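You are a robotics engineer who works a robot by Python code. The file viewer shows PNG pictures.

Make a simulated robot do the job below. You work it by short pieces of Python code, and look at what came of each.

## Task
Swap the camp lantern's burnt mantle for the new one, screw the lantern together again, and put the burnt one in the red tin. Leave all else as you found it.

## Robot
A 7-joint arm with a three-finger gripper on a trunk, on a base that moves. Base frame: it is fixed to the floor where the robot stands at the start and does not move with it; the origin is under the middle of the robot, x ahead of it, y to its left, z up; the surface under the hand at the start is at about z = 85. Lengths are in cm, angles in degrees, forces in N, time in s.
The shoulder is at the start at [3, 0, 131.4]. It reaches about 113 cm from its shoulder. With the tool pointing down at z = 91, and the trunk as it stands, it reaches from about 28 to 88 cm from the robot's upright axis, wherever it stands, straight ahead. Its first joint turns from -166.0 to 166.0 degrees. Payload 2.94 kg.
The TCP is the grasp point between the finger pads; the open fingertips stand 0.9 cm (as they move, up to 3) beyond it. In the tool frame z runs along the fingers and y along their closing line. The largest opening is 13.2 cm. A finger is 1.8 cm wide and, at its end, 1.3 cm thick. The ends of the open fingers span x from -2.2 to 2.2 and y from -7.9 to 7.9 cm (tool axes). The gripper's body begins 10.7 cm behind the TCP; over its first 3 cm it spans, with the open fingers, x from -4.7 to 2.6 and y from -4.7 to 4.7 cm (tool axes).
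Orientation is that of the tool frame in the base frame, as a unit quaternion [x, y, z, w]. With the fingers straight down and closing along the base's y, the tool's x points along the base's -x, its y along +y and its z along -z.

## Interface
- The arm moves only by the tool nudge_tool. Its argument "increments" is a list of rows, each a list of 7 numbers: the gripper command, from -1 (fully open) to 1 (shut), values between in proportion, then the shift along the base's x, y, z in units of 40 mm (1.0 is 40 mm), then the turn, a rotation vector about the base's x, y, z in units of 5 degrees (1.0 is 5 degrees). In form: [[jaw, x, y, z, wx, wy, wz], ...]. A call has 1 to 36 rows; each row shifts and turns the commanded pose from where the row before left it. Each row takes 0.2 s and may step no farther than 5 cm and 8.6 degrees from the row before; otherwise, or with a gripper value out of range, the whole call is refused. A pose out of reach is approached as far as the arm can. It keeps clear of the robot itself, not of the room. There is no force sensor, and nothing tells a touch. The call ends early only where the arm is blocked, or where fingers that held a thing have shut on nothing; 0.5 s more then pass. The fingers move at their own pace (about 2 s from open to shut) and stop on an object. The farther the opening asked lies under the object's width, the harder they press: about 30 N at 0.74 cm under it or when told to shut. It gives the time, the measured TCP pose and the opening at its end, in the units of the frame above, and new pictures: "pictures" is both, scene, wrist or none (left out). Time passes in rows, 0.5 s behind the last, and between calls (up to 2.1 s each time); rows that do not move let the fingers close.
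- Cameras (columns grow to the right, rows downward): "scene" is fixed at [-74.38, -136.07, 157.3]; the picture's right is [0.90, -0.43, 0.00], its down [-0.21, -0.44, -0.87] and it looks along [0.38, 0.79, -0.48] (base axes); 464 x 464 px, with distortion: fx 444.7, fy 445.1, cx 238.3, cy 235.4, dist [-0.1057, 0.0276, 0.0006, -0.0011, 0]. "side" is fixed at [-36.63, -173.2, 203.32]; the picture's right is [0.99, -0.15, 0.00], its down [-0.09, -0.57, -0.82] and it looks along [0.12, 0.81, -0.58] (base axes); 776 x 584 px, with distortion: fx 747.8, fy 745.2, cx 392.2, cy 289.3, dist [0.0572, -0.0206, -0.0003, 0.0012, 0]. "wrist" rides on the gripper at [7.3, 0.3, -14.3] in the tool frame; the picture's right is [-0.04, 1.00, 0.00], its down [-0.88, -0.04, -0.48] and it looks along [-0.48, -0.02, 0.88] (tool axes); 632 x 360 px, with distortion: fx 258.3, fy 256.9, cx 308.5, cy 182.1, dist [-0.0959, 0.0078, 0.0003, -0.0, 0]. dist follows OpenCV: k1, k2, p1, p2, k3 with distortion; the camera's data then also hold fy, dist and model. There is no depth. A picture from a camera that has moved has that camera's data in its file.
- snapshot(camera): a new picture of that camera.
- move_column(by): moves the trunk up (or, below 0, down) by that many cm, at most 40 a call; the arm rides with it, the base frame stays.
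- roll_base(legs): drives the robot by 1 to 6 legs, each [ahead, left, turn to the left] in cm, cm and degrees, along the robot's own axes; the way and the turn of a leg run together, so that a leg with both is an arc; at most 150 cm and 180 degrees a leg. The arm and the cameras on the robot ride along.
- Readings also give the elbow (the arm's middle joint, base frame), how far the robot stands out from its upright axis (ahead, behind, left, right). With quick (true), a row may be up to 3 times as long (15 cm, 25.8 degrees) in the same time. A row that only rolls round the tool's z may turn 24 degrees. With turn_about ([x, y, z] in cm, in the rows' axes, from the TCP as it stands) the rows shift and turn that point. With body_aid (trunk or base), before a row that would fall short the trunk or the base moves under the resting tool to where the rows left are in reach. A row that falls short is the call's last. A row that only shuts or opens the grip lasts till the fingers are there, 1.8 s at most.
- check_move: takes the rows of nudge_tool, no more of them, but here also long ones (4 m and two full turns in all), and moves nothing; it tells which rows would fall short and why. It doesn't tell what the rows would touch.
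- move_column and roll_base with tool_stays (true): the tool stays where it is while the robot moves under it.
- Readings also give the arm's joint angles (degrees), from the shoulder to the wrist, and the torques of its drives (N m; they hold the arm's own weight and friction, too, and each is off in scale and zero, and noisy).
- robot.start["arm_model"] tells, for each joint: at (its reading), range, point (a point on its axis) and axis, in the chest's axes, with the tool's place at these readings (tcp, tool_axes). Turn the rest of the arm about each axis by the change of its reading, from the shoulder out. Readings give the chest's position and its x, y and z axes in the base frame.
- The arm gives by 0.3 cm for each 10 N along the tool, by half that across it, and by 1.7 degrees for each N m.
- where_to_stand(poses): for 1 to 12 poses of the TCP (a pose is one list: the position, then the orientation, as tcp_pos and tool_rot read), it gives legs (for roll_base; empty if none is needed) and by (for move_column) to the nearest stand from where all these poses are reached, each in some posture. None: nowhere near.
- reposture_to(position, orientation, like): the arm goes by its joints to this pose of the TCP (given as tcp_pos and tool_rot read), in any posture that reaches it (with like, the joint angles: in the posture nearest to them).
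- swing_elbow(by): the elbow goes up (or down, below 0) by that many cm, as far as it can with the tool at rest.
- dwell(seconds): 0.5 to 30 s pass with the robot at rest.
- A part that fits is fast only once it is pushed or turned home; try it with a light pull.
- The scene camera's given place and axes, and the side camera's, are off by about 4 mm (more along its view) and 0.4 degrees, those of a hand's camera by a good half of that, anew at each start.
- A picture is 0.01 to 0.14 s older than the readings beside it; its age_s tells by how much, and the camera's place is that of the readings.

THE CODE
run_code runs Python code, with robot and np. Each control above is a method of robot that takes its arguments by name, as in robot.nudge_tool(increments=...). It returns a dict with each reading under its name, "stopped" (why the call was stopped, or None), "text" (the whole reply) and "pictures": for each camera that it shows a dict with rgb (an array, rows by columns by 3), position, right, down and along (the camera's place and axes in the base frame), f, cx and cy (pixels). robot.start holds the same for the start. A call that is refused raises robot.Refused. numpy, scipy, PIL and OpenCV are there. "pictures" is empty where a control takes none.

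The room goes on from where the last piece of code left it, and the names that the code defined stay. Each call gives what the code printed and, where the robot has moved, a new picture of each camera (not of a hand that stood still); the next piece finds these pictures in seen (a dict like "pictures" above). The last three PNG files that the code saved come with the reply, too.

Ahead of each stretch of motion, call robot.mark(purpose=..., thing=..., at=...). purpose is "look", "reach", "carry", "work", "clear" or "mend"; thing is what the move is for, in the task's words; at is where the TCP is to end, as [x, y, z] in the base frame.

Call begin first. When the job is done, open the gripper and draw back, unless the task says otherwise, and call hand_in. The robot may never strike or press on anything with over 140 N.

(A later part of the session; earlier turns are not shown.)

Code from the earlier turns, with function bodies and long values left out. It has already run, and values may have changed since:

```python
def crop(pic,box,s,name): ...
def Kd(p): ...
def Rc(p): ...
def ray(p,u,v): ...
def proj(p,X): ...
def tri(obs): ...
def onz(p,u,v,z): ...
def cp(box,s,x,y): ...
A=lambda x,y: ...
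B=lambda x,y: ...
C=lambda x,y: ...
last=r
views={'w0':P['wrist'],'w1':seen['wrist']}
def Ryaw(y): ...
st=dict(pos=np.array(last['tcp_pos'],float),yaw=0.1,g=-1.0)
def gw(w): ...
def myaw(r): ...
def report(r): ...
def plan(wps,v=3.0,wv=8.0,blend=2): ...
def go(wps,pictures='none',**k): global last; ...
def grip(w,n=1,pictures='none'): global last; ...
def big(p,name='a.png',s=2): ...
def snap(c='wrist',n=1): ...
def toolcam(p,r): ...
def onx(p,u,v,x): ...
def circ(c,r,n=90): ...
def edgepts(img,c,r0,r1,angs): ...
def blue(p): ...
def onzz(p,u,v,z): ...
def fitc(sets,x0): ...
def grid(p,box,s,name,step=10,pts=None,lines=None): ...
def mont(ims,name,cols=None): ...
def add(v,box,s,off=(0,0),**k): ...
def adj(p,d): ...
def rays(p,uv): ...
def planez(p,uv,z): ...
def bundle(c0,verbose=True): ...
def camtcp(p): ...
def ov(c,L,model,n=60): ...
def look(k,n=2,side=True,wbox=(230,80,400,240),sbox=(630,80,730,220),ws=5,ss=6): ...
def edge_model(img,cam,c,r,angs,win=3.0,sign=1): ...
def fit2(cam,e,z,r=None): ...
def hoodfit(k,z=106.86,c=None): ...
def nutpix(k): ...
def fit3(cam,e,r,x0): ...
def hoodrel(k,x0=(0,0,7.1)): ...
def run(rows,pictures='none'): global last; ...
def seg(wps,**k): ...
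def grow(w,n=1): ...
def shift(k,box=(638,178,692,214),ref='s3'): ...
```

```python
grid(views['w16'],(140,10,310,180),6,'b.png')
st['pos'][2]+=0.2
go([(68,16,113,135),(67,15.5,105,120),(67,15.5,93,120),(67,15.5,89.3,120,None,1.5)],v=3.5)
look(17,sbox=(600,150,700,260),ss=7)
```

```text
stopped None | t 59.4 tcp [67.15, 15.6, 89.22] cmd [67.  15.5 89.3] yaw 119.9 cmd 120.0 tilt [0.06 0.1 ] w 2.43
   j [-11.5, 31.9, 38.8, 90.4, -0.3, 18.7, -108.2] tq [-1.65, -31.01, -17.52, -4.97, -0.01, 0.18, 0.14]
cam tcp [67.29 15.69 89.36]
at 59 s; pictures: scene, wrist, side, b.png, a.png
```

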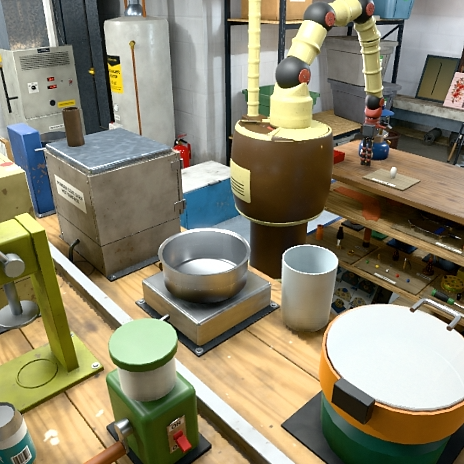

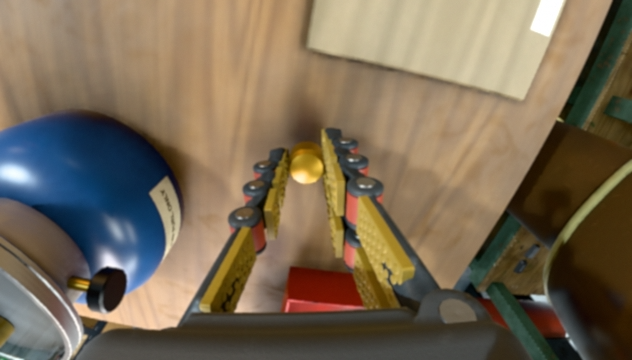

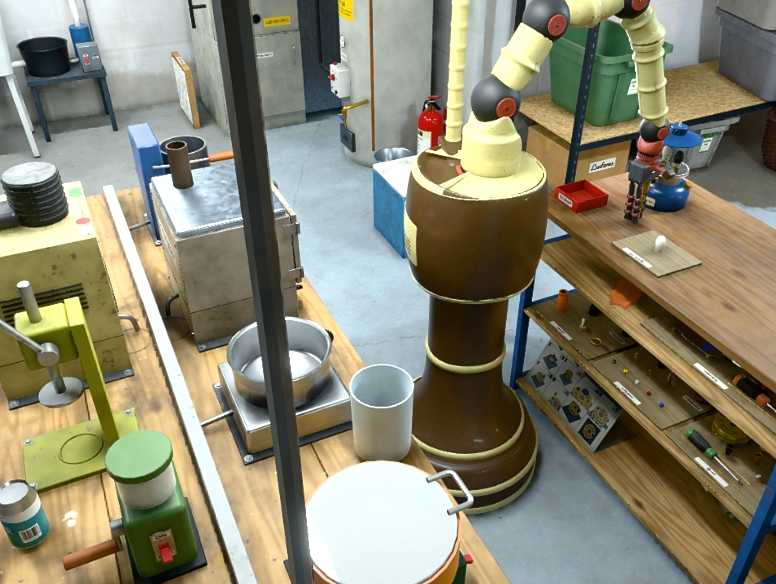

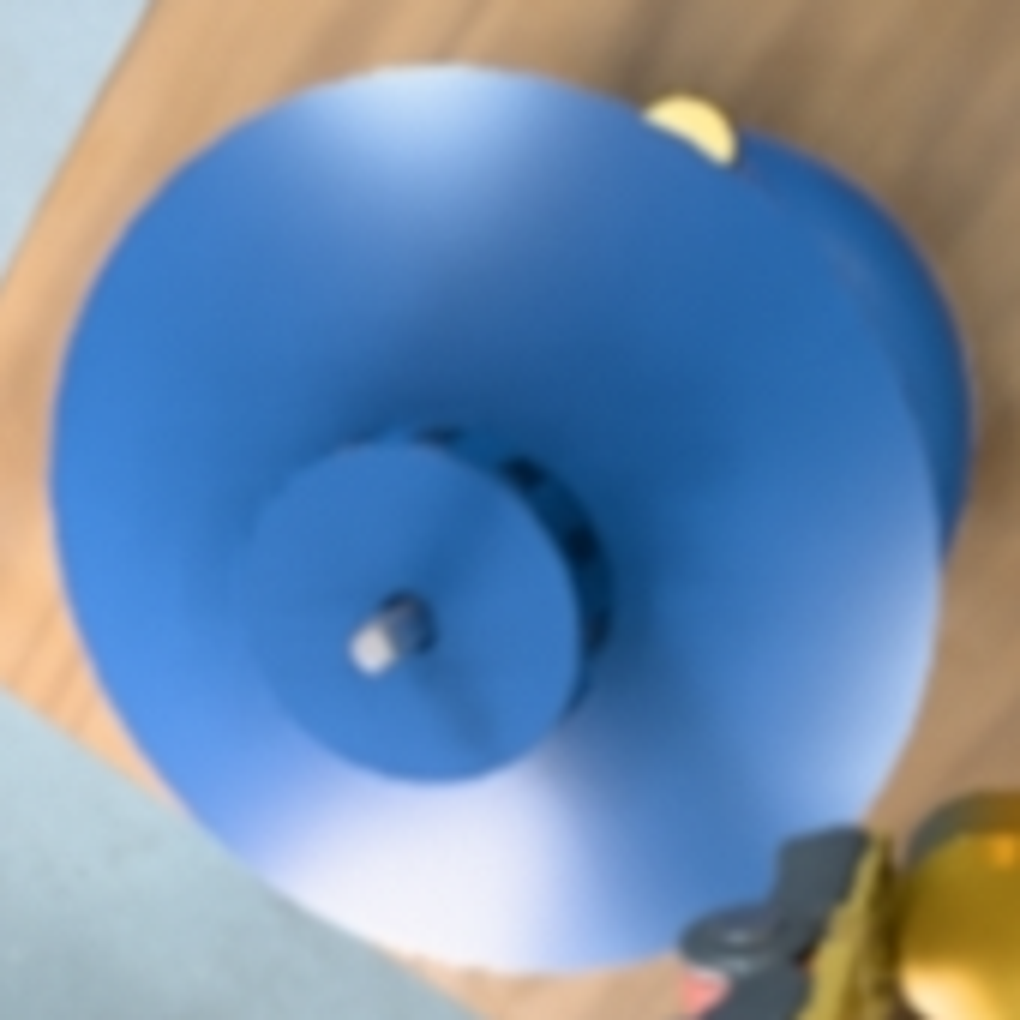

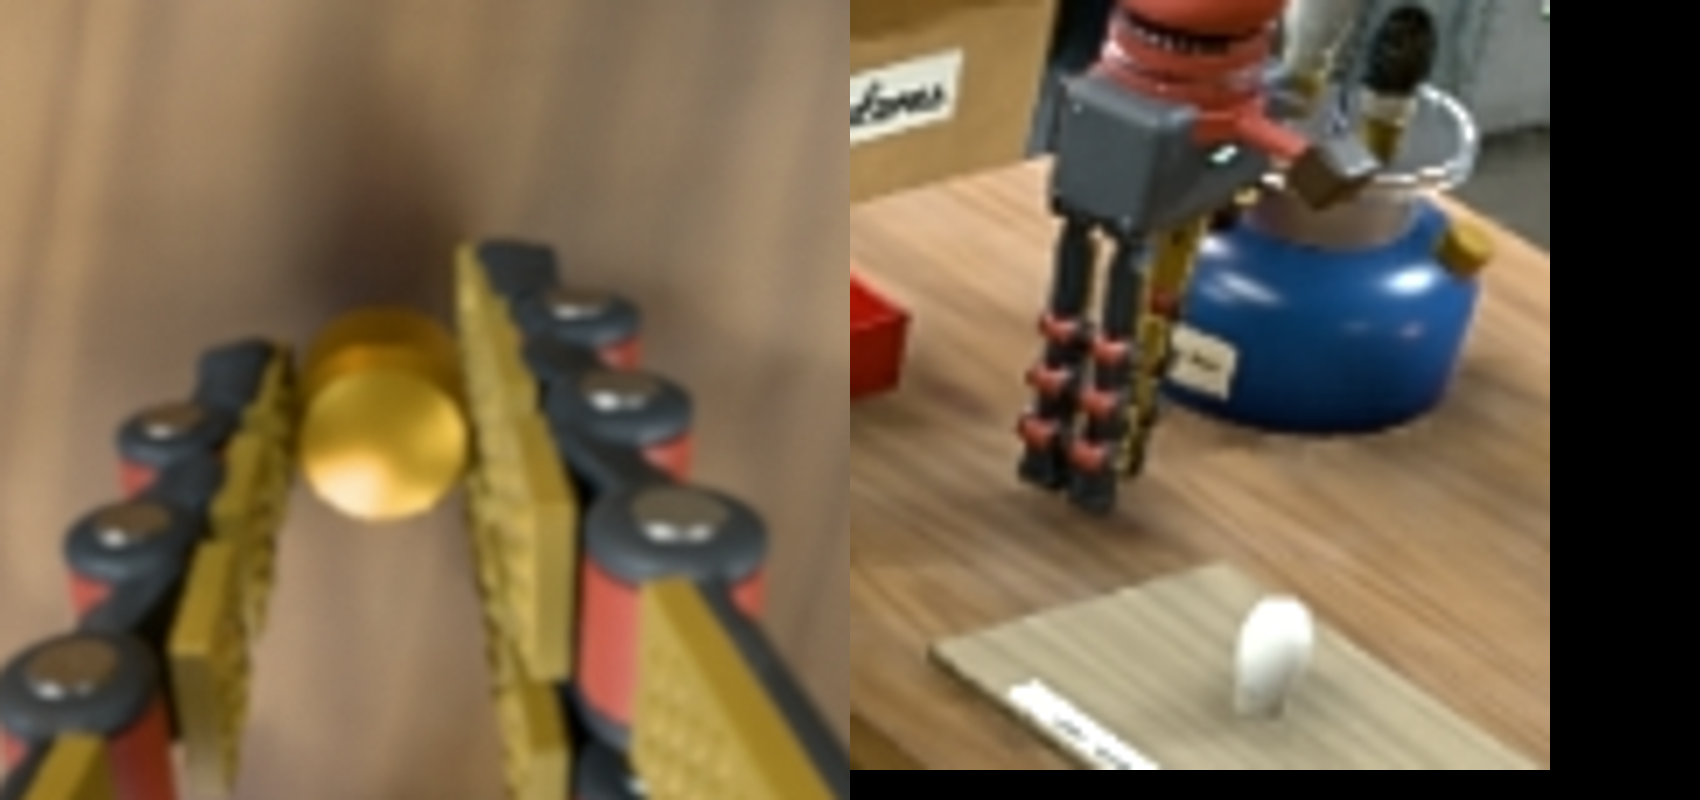

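```python
go([(None,None,88.33,None)],v=0.4)
look(18,sbox=(600,150,700,260),ss=7);print(nutpix('w17'),nutpix('w18'))
```

```text
stopped None | t 60.6 tcp [66.98, 15.44, 88.21] cmd [67.   15.5  88.33] yaw 119.9 cmd 120.0 tilt [0.06 0.1 ] w 2.43
   j [-11.4, 32.9, 39.1, 89.8, -0.2, 17.9, -108.4] tq [-0.49, -31.54, -16.95, -5.86, 0.04, -0.01, 0.2]
cam tcp [67.02 15.53 88.26]
[306.05 180.66] [305.82 180.94]
at 61 s; pictures: scene, wrist, side, a.png
```

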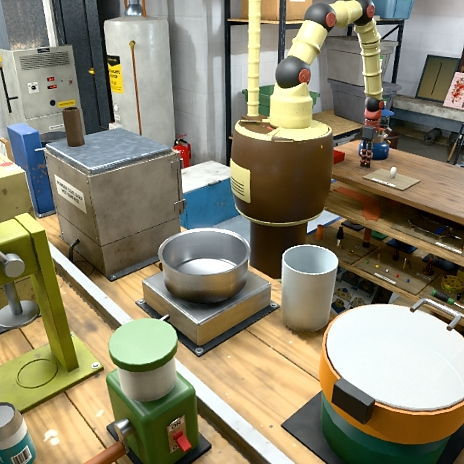

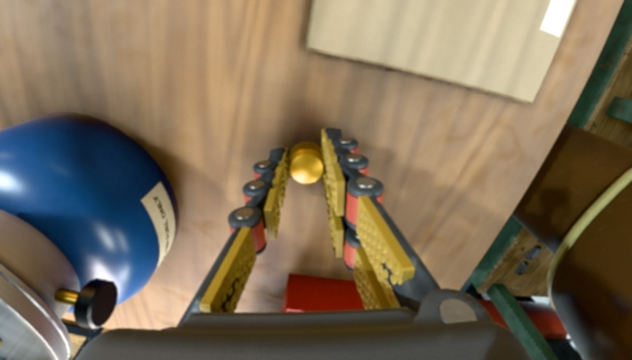

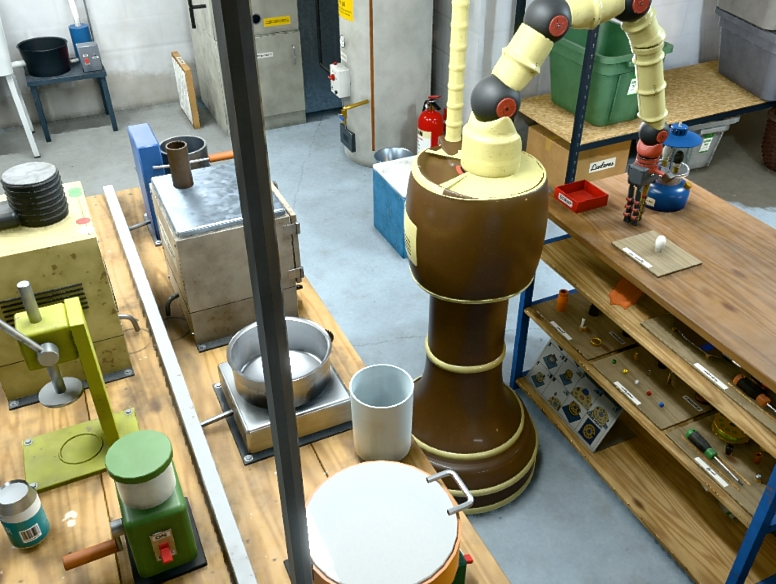

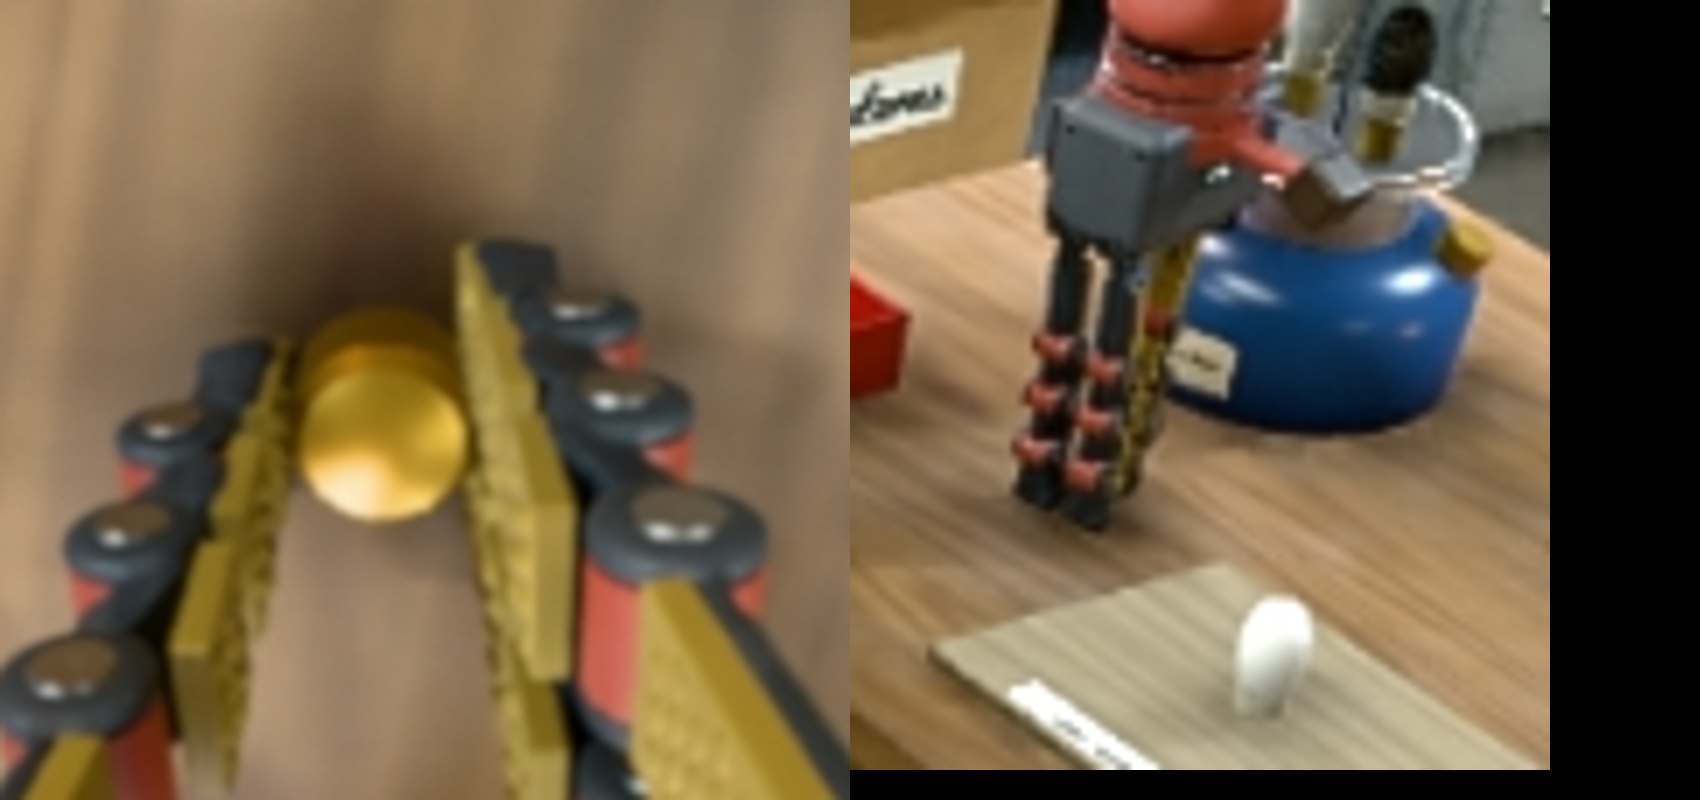

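```python
go([(None,None,88.1,None)],v=0.4)
look(19,sbox=(600,150,700,260),ss=7);print(nutpix('w19'))
```

```text
stopped None | t 61.1 tcp [66.96, 15.47, 88.16] cmd [67.  15.5 88.1] yaw 119.9 cmd 120.0 tilt [0.06 0.1 ] w 2.43
   j [-11.4, 33.0, 39.2, 89.8, -0.3, 17.8, -108.1] tq [-1.9, -28.73, -15.95, -4.68, -0.05, -0.15, 0.09]
cam tcp [67.   15.56 88.22]
[306.05 180.67]
at 61 s; pictures: scene, wrist, side, a.png
```

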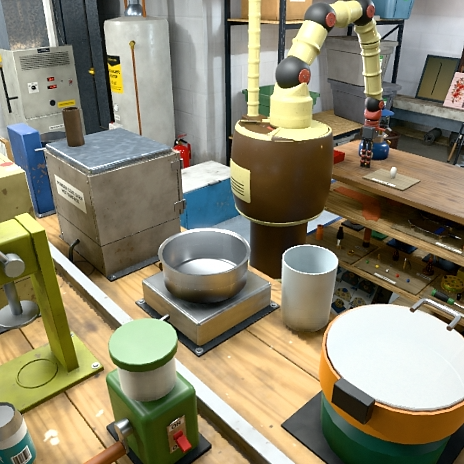

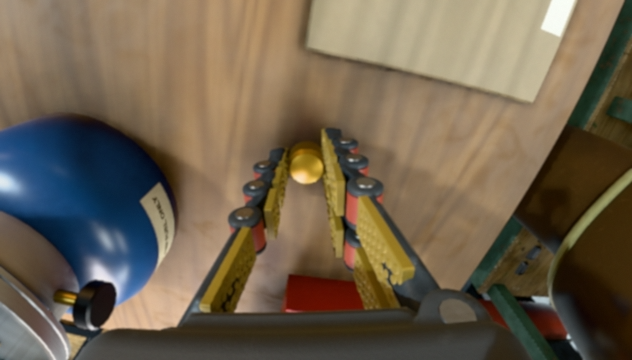

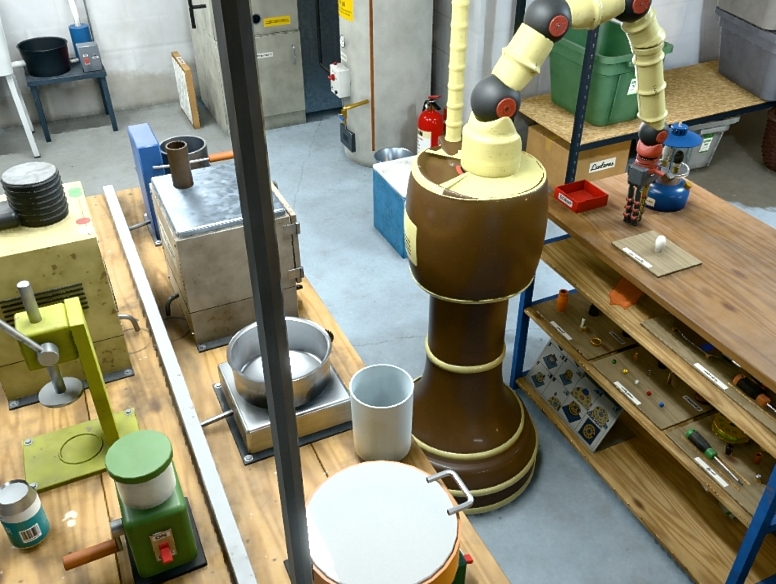

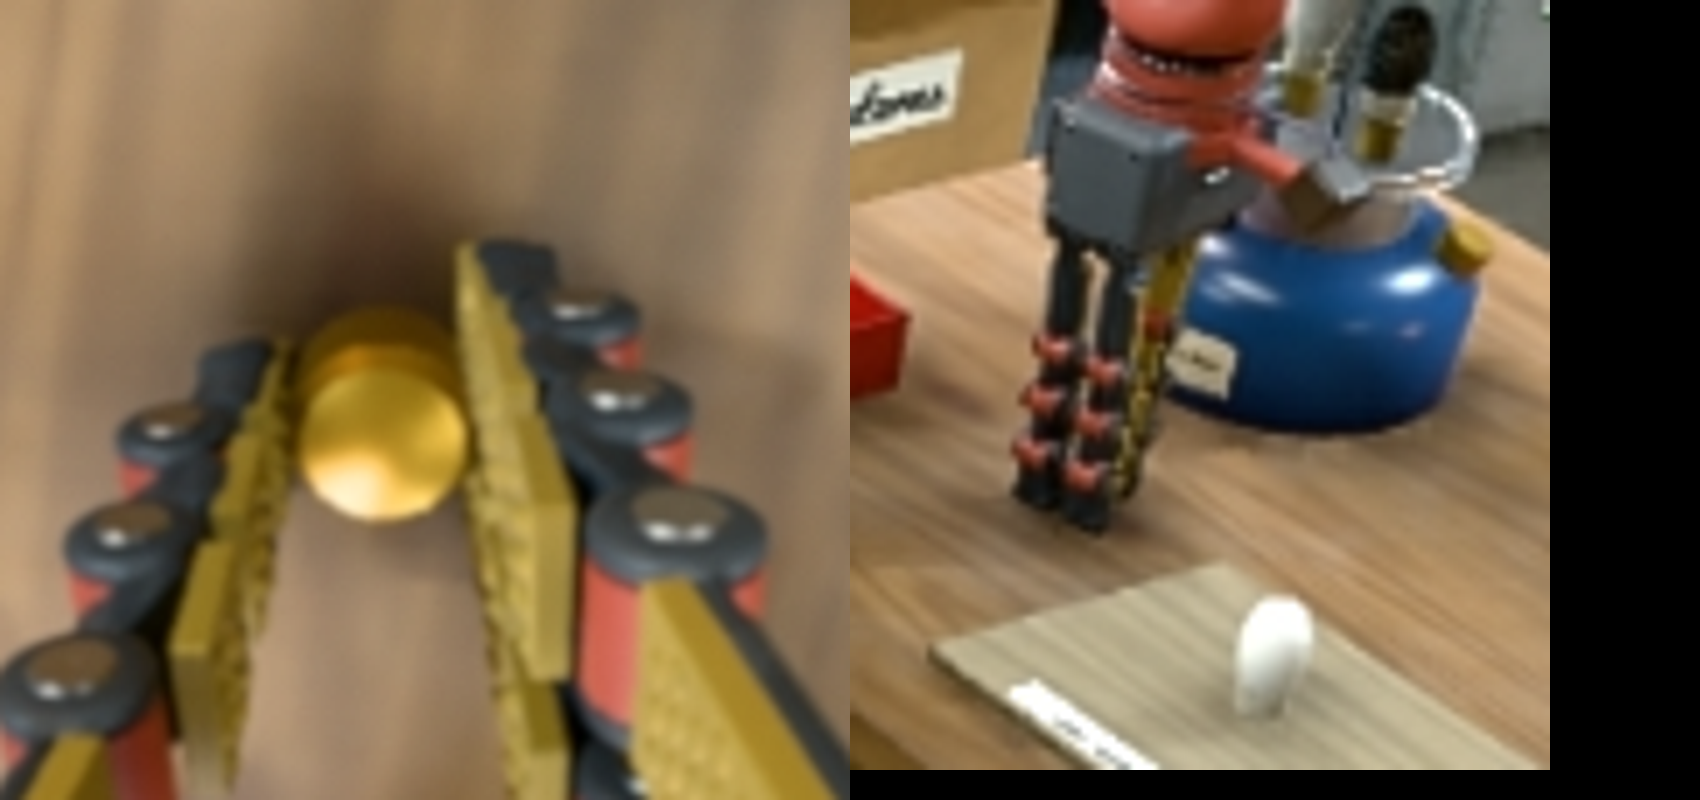

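```python
NUT=(67.0,15.5,88.27,120)
robot.mark(purpose="clear",thing="the lantern's top nut",at=[67,15.5,95])
run(grow(4.2)+seg([(None,None,95,None,5)],v=2.5))
look(20);cv=grid(views['w20'],(230,60,400,220),4,'b.png')
robot.mark(purpose="reach",thing="the lantern's hood",at=[81.38,26.98,111.85])
go([(67.5,16,113,112,6),(72,19.5,118,105,6.6),(81.38,26.98,117.5,100,6.6),(81.38,26.98,111.85,100,6.4,1.6)],v=3.6)
look(21);print(hoodrel('w21',(0.1,0,5)))
```

```text
stopped None | t 63.2 tcp [67.06, 15.36, 94.91] cmd [67.  15.5 95. ] yaw 119.9 cmd 120.0 tilt [-0.11 -0.2 ] w 5.05
   j [-11.2, 25.5, 37.2, 94.2, 0.4, 22.7, -109.0] tq [-2.12, -29.17, -16.99, -5.76, -0.03, 0.25, 0.23]
cam tcp [67.07 15.58 94.99]
stopped None | t 66.7 tcp [81.33, 26.83, 111.67] cmd [ 81.38  26.98 111.85] yaw 100.0 cmd 100.0 tilt [-0.01  0.16] w 6.53
   j [-18.4, 32.5, 21.1, 73.3, -0.2, 52.8, -81.4] tq [-1.89, -36.11, -22.44, -10.61, -0.12, -0.03, 0.12]
cam tcp [ 81.29  27.12 111.64]
(array([0.129, 0.037, 4.655]), np.float64(0.031))
at 67 s; pictures: scene, wrist, side, b.png, a.png
```

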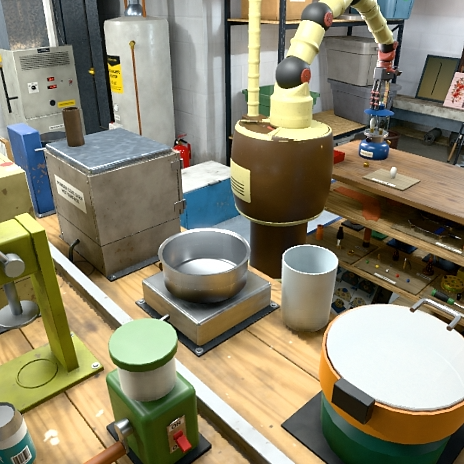

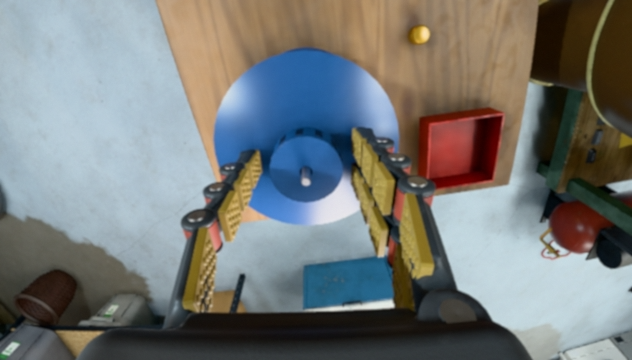

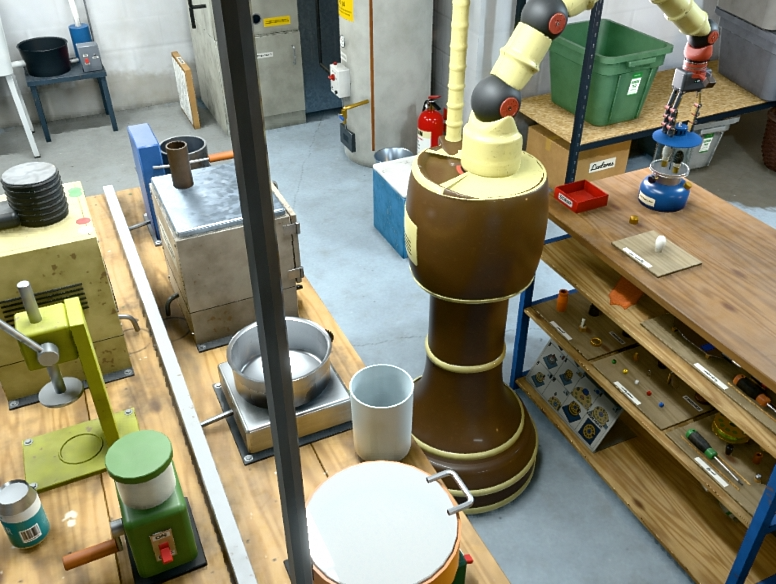

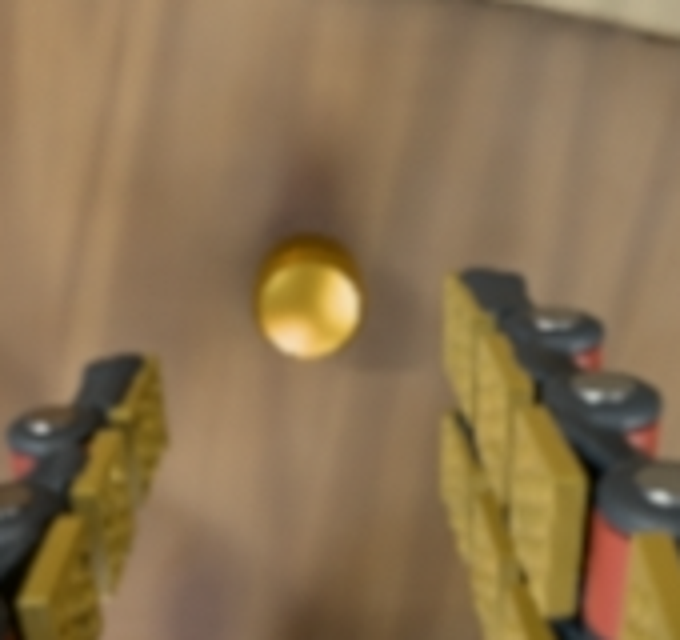

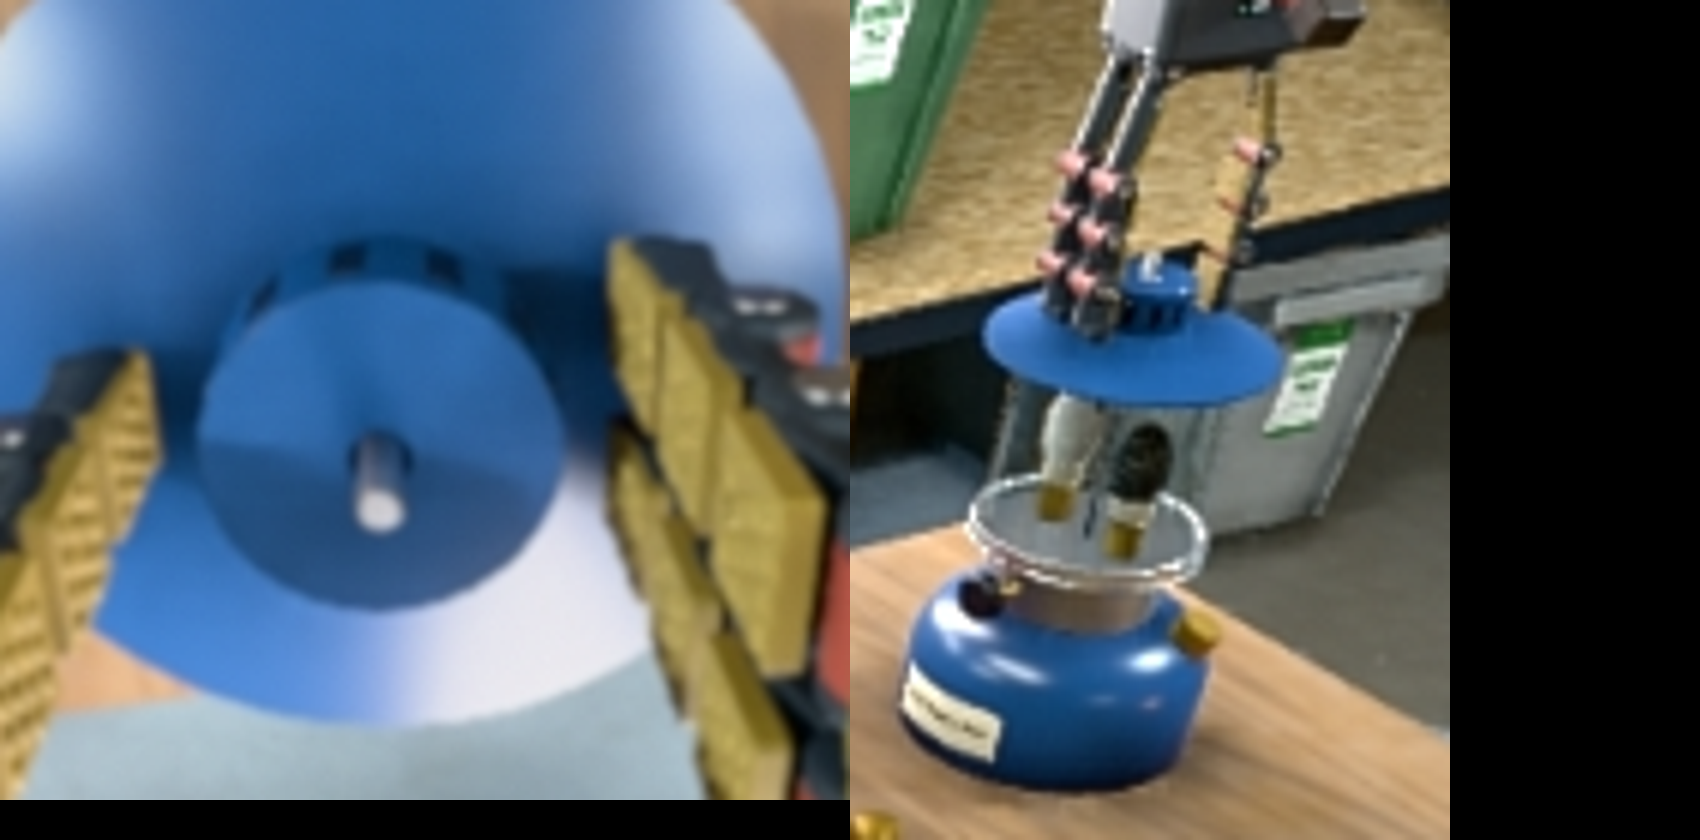

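```python
st['pos'][2]-=0.2
run(seg([(None,None,111.85,None,5.1)],blend=1)+grow(3.9,2))
look(22);print(hoodrel('w22',(0.1,0,5)));i1=grid(views['w22'],(250,110,370,220),6,None)
robot.mark(purpose="carry",thing="the lantern's hood, to the table",at=[88,-8,90])
go([(None,None,113.4,None)],v=0.6)
look(23);print(hoodrel('w23',(0.1,0,5)),shift('s23'));mont([i1,grid(views['w23'],(250,110,370,220),6,None)],'b.png')
```

```text
stopped None | t 68.6 tcp [81.45, 26.91, 111.86] cmd [ 81.38  26.98 111.85] yaw 100.0 cmd 100.0 tilt [0.13 0.34] w 4.66
   j [-18.4, 32.7, 20.9, 73.0, -0.3, 53.2, -81.3] tq [-1.45, -36.25, -23.05, -11.53, -0.07, -0.28, 0.22]
cam tcp [ 81.41  27.05 111.92]
(array([0.15 , 0.04 , 4.864]), np.float64(0.026))
stopped None | t 69.7 tcp [81.46, 26.86, 113.41] cmd [ 81.38  26.98 113.4 ] yaw 100.0 cmd 100.0 tilt [0.21 0.42] w 4.66
   j [-18.4, 32.1, 20.2, 72.7, -0.2, 55.0, -81.3] tq [-0.37, -38.43, -24.11, -12.62, -0.34, -0.69, 0.19]
cam tcp [ 81.36  27.06 113.42]
(array([0.151, 0.043, 4.861]), np.float64(0.03)) [-0.13  0.04]
at 70 s; pictures: scene, wrist, side, a.png, b.png
```

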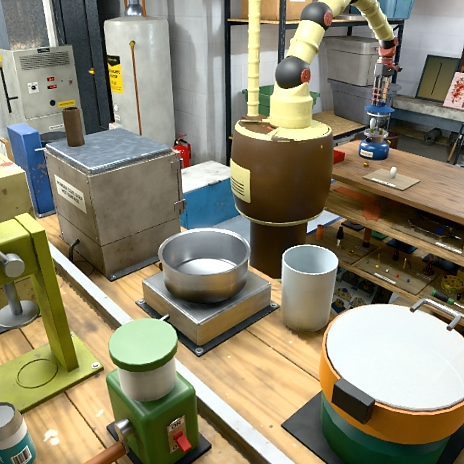

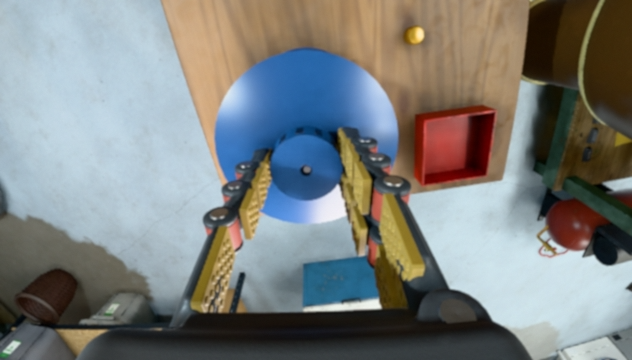

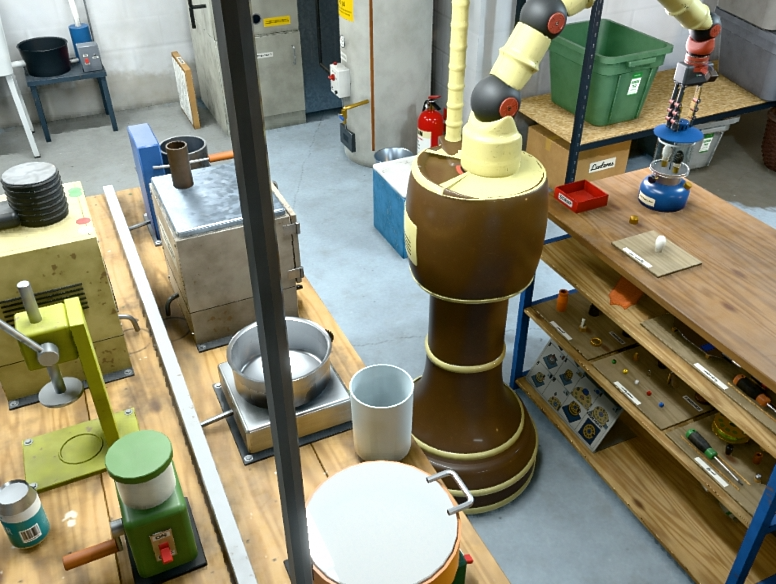

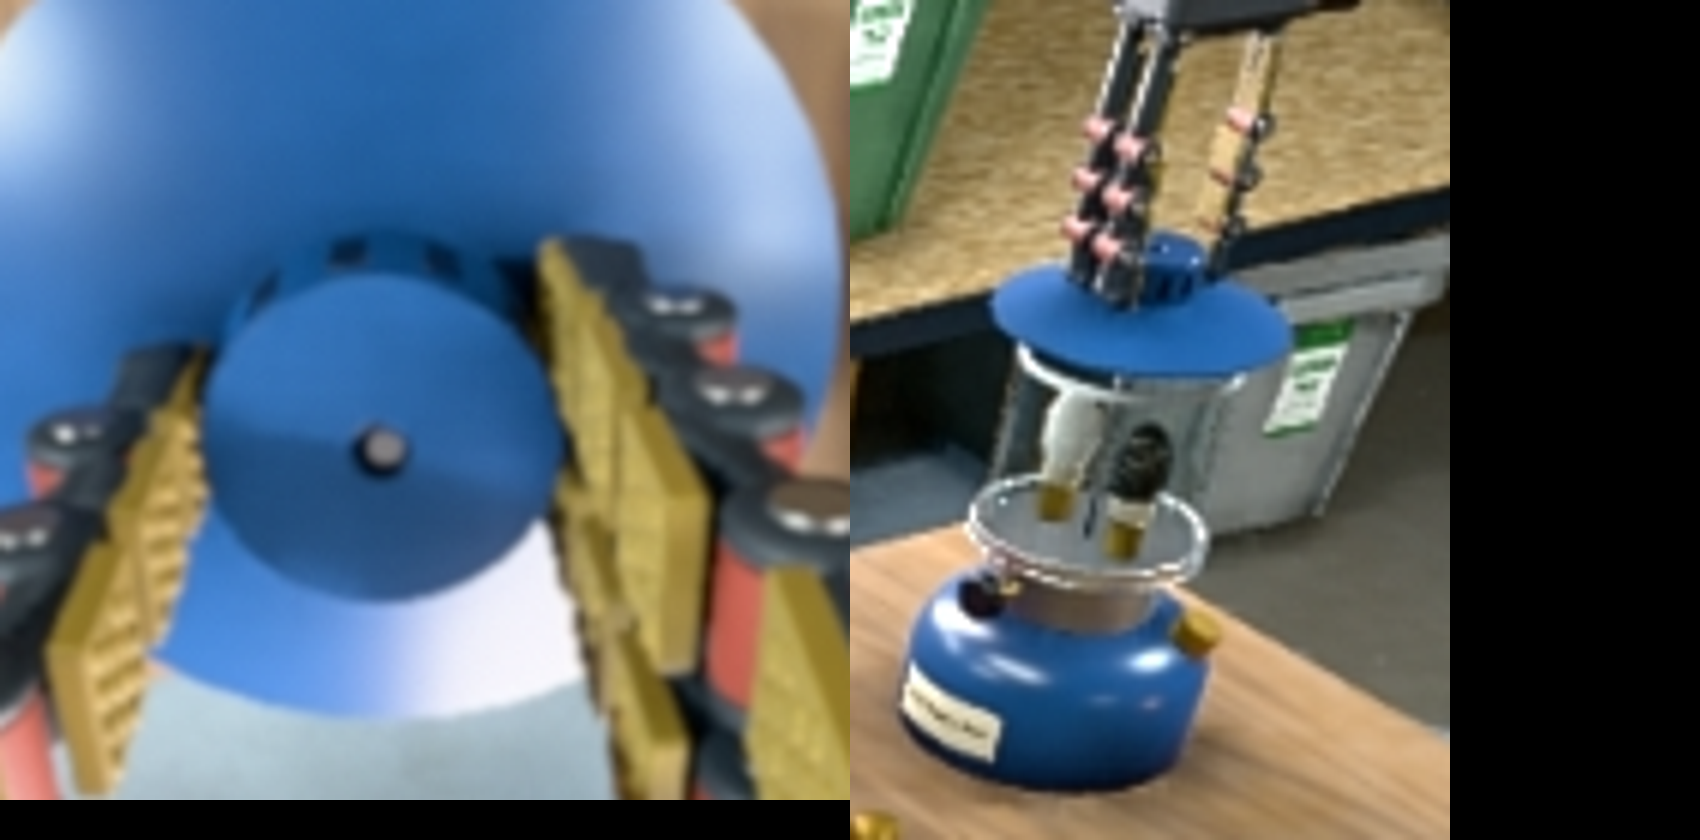

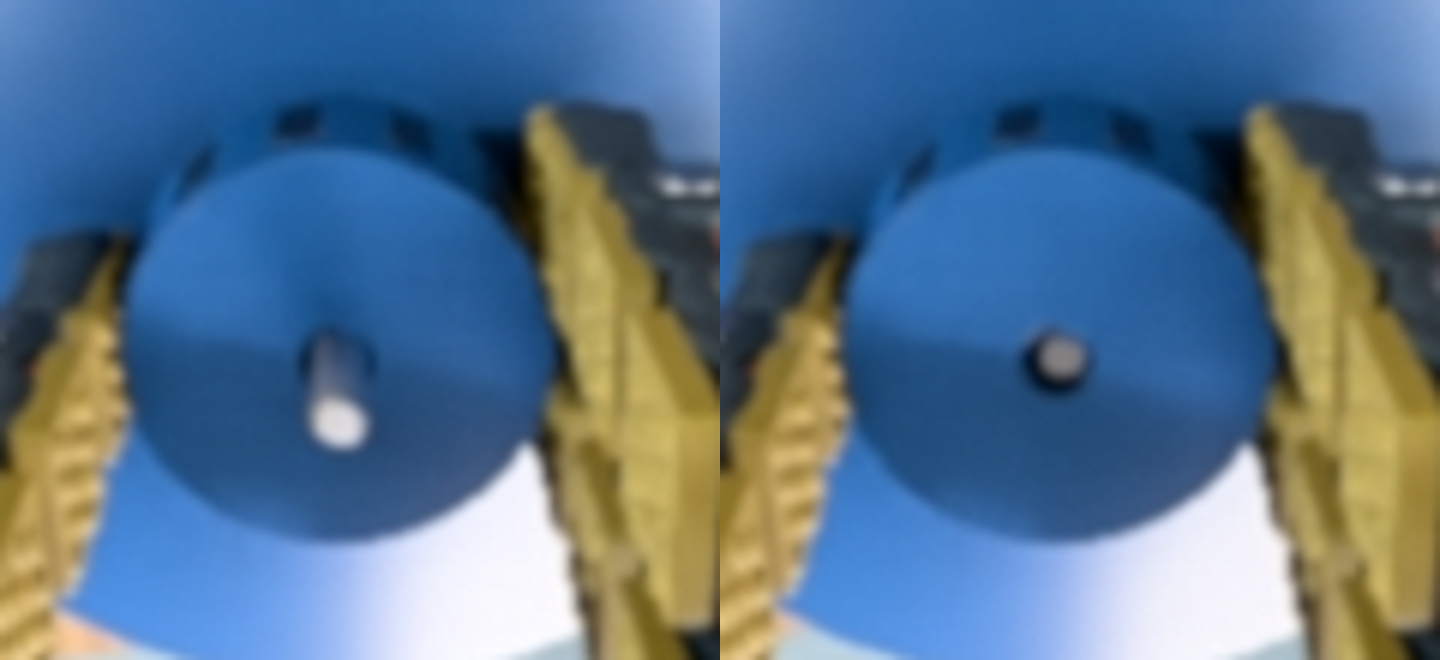

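```python
go([(None,None,115,None,None,0.9),(None,None,120,None)],v=2)
look(24)
mont([grid(snap('scene',3),(350,70,410,165),8,None),grid(views['s24'],(640,90,720,185),8,None)],'b.png')
go([(87,2,119,None),(88,-8,110,None),(88,-8,96,None),(88,-8,91.6,None,None,1.6)],v=3.4)
look(25,sbox=(680,180,776,290),ss=7)
grid(snap('scene',3),(400,140,464,205),10,'c.png')
```

```text
stopped None | t 71.9 tcp [81.37, 26.92, 120.09] cmd [ 81.38  26.98 120.  ] yaw 100.0 cmd 100.0 tilt [0.05 0.41] w 4.66
   j [-18.4, 28.9, 17.6, 72.2, -0.3, 61.2, -81.4] tq [-0.62, -35.87, -22.43, -12.35, -0.03, 0.14, 0.19]
cam tcp [ 81.45  26.93 120.2 ]
stopped None | t 77.1 tcp [87.95, -8.09, 91.45] cmd [88.  -8.  91.6] yaw 100.0 cmd 100.0 tilt [-0.09  0.07] w 4.66
   j [10.5, 53.6, 23.3, 59.4, 0.1, 43.3, -110.5] tq [-1.59, -42.48, -23.15, -9.89, -0.09, -0.02, 0.23]
cam tcp [87.95 -7.88 91.55]
at 77 s; pictures: scene, wrist, side, b.png, a.png, c.png
```

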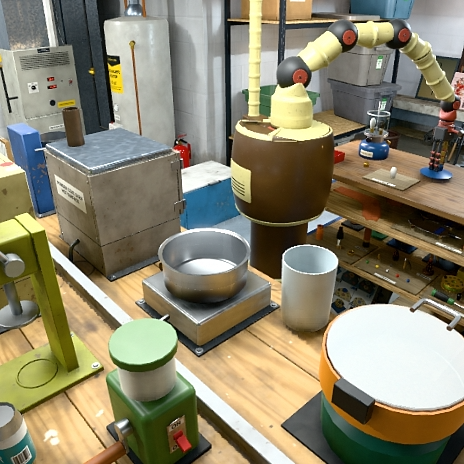

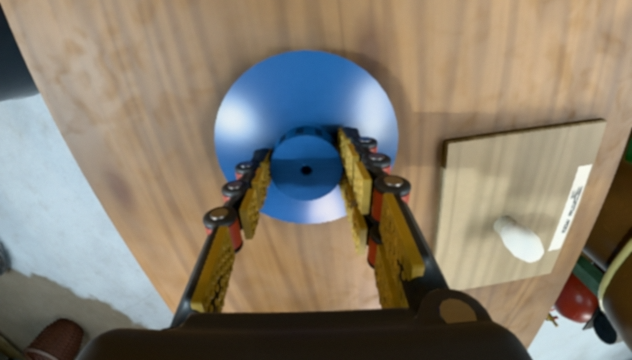

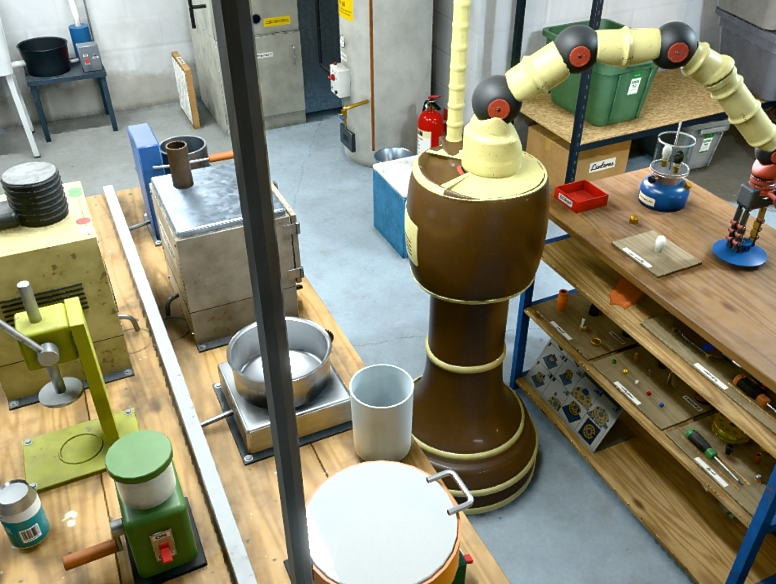

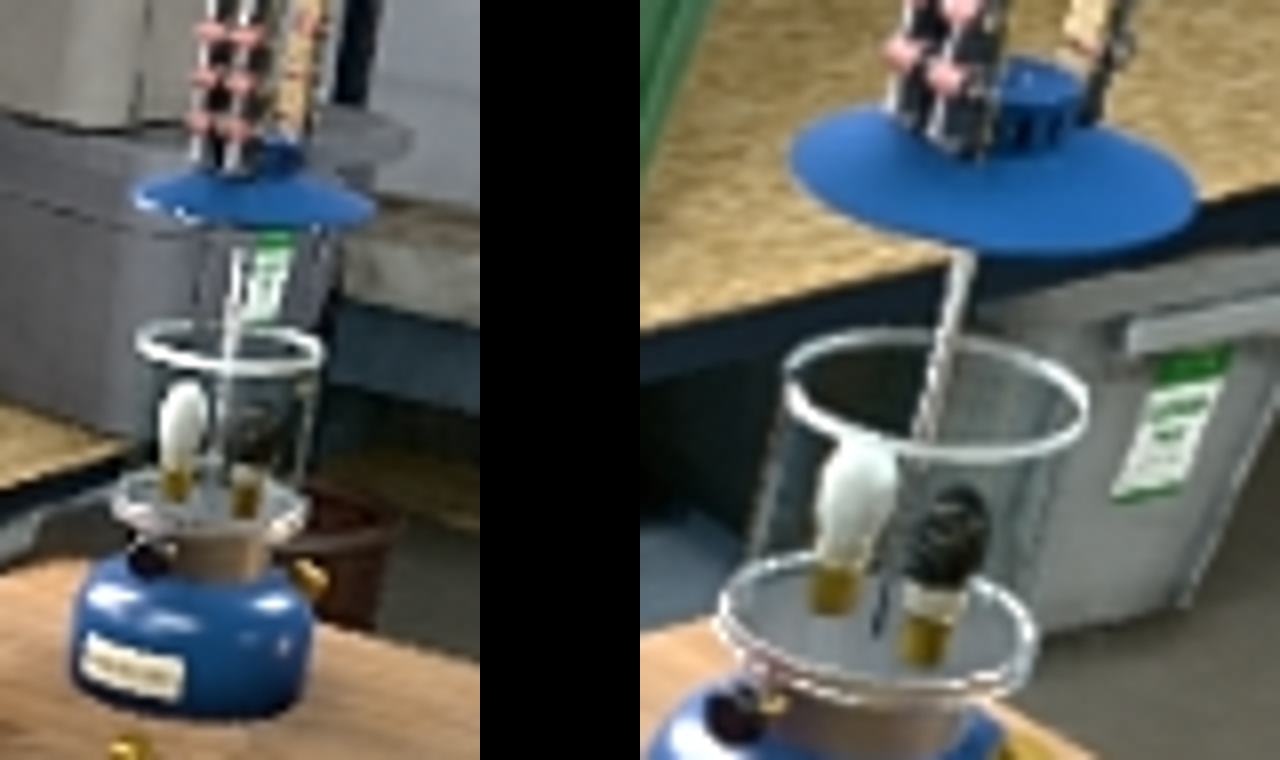

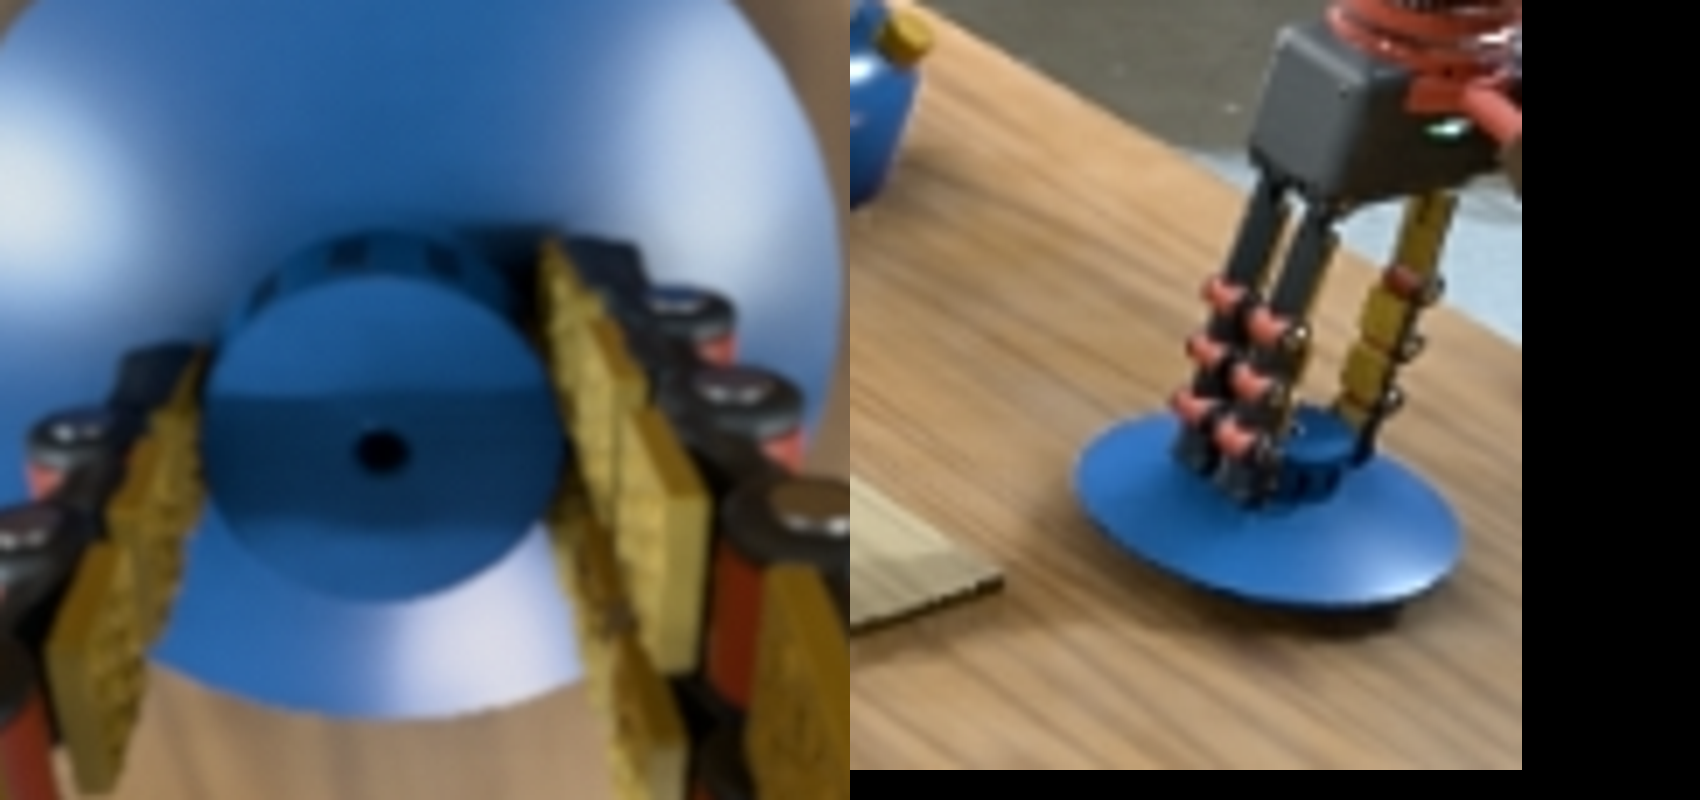

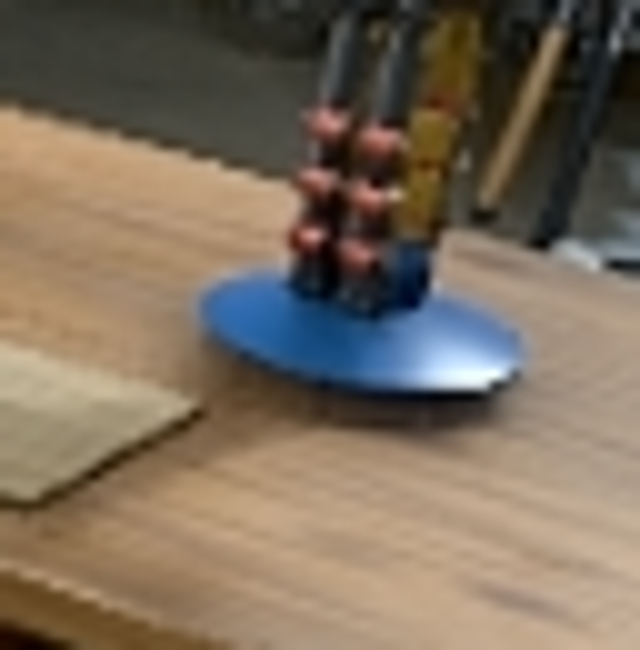

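```python
def tq(): t=last['joint torques'];return t[1]+t[2]+t[3]
def touchdown(zs,thr=4.0,v=0.45):
    t0=tq()
    for z in zs:
        go([(None,None,z,None)],v=v,blend=1);print('   dtq',round(tq()-t0,1))
        if tq()-t0>thr: return True
    return False
print(touchdown([90.3,89.95,89.7]))
look(26,sbox=(680,180,776,290),ss=7);print(hoodrel('w26',(0.1,0,5)))
```

```text
stopped None | t 78.1 tcp [88.08, -8.01, 90.41] cmd [88.  -8.  90.3] yaw 100.0 cmd 100.0 tilt [-0.01  0.16] w 4.66
   j [10.4, 55.0, 23.2, 58.4, 0.1, 43.1, -110.4] tq [-1.38, -40.77, -22.15, -9.87, 0.04, -0.06, 0.15]
   dtq 2.7
stopped None | t 78.5 tcp [88.08, -8.01, 90.41] cmd [88.   -8.   89.95] yaw 100.0 cmd 100.0 tilt [0.16 0.01] w 4.66
   j [10.4, 55.2, 23.1, 58.2, 0.1, 43.2, -110.4] tq [-0.01, -36.17, -18.44, -8.1, -0.24, 0.1, 0.21]
   dtq 12.8
True
cam tcp [88.03 -7.89 90.64]
(array([0.169, 0.039, 4.815]), np.float64(0.017))
at 79 s; pictures: scene, wrist, side, a.png
```

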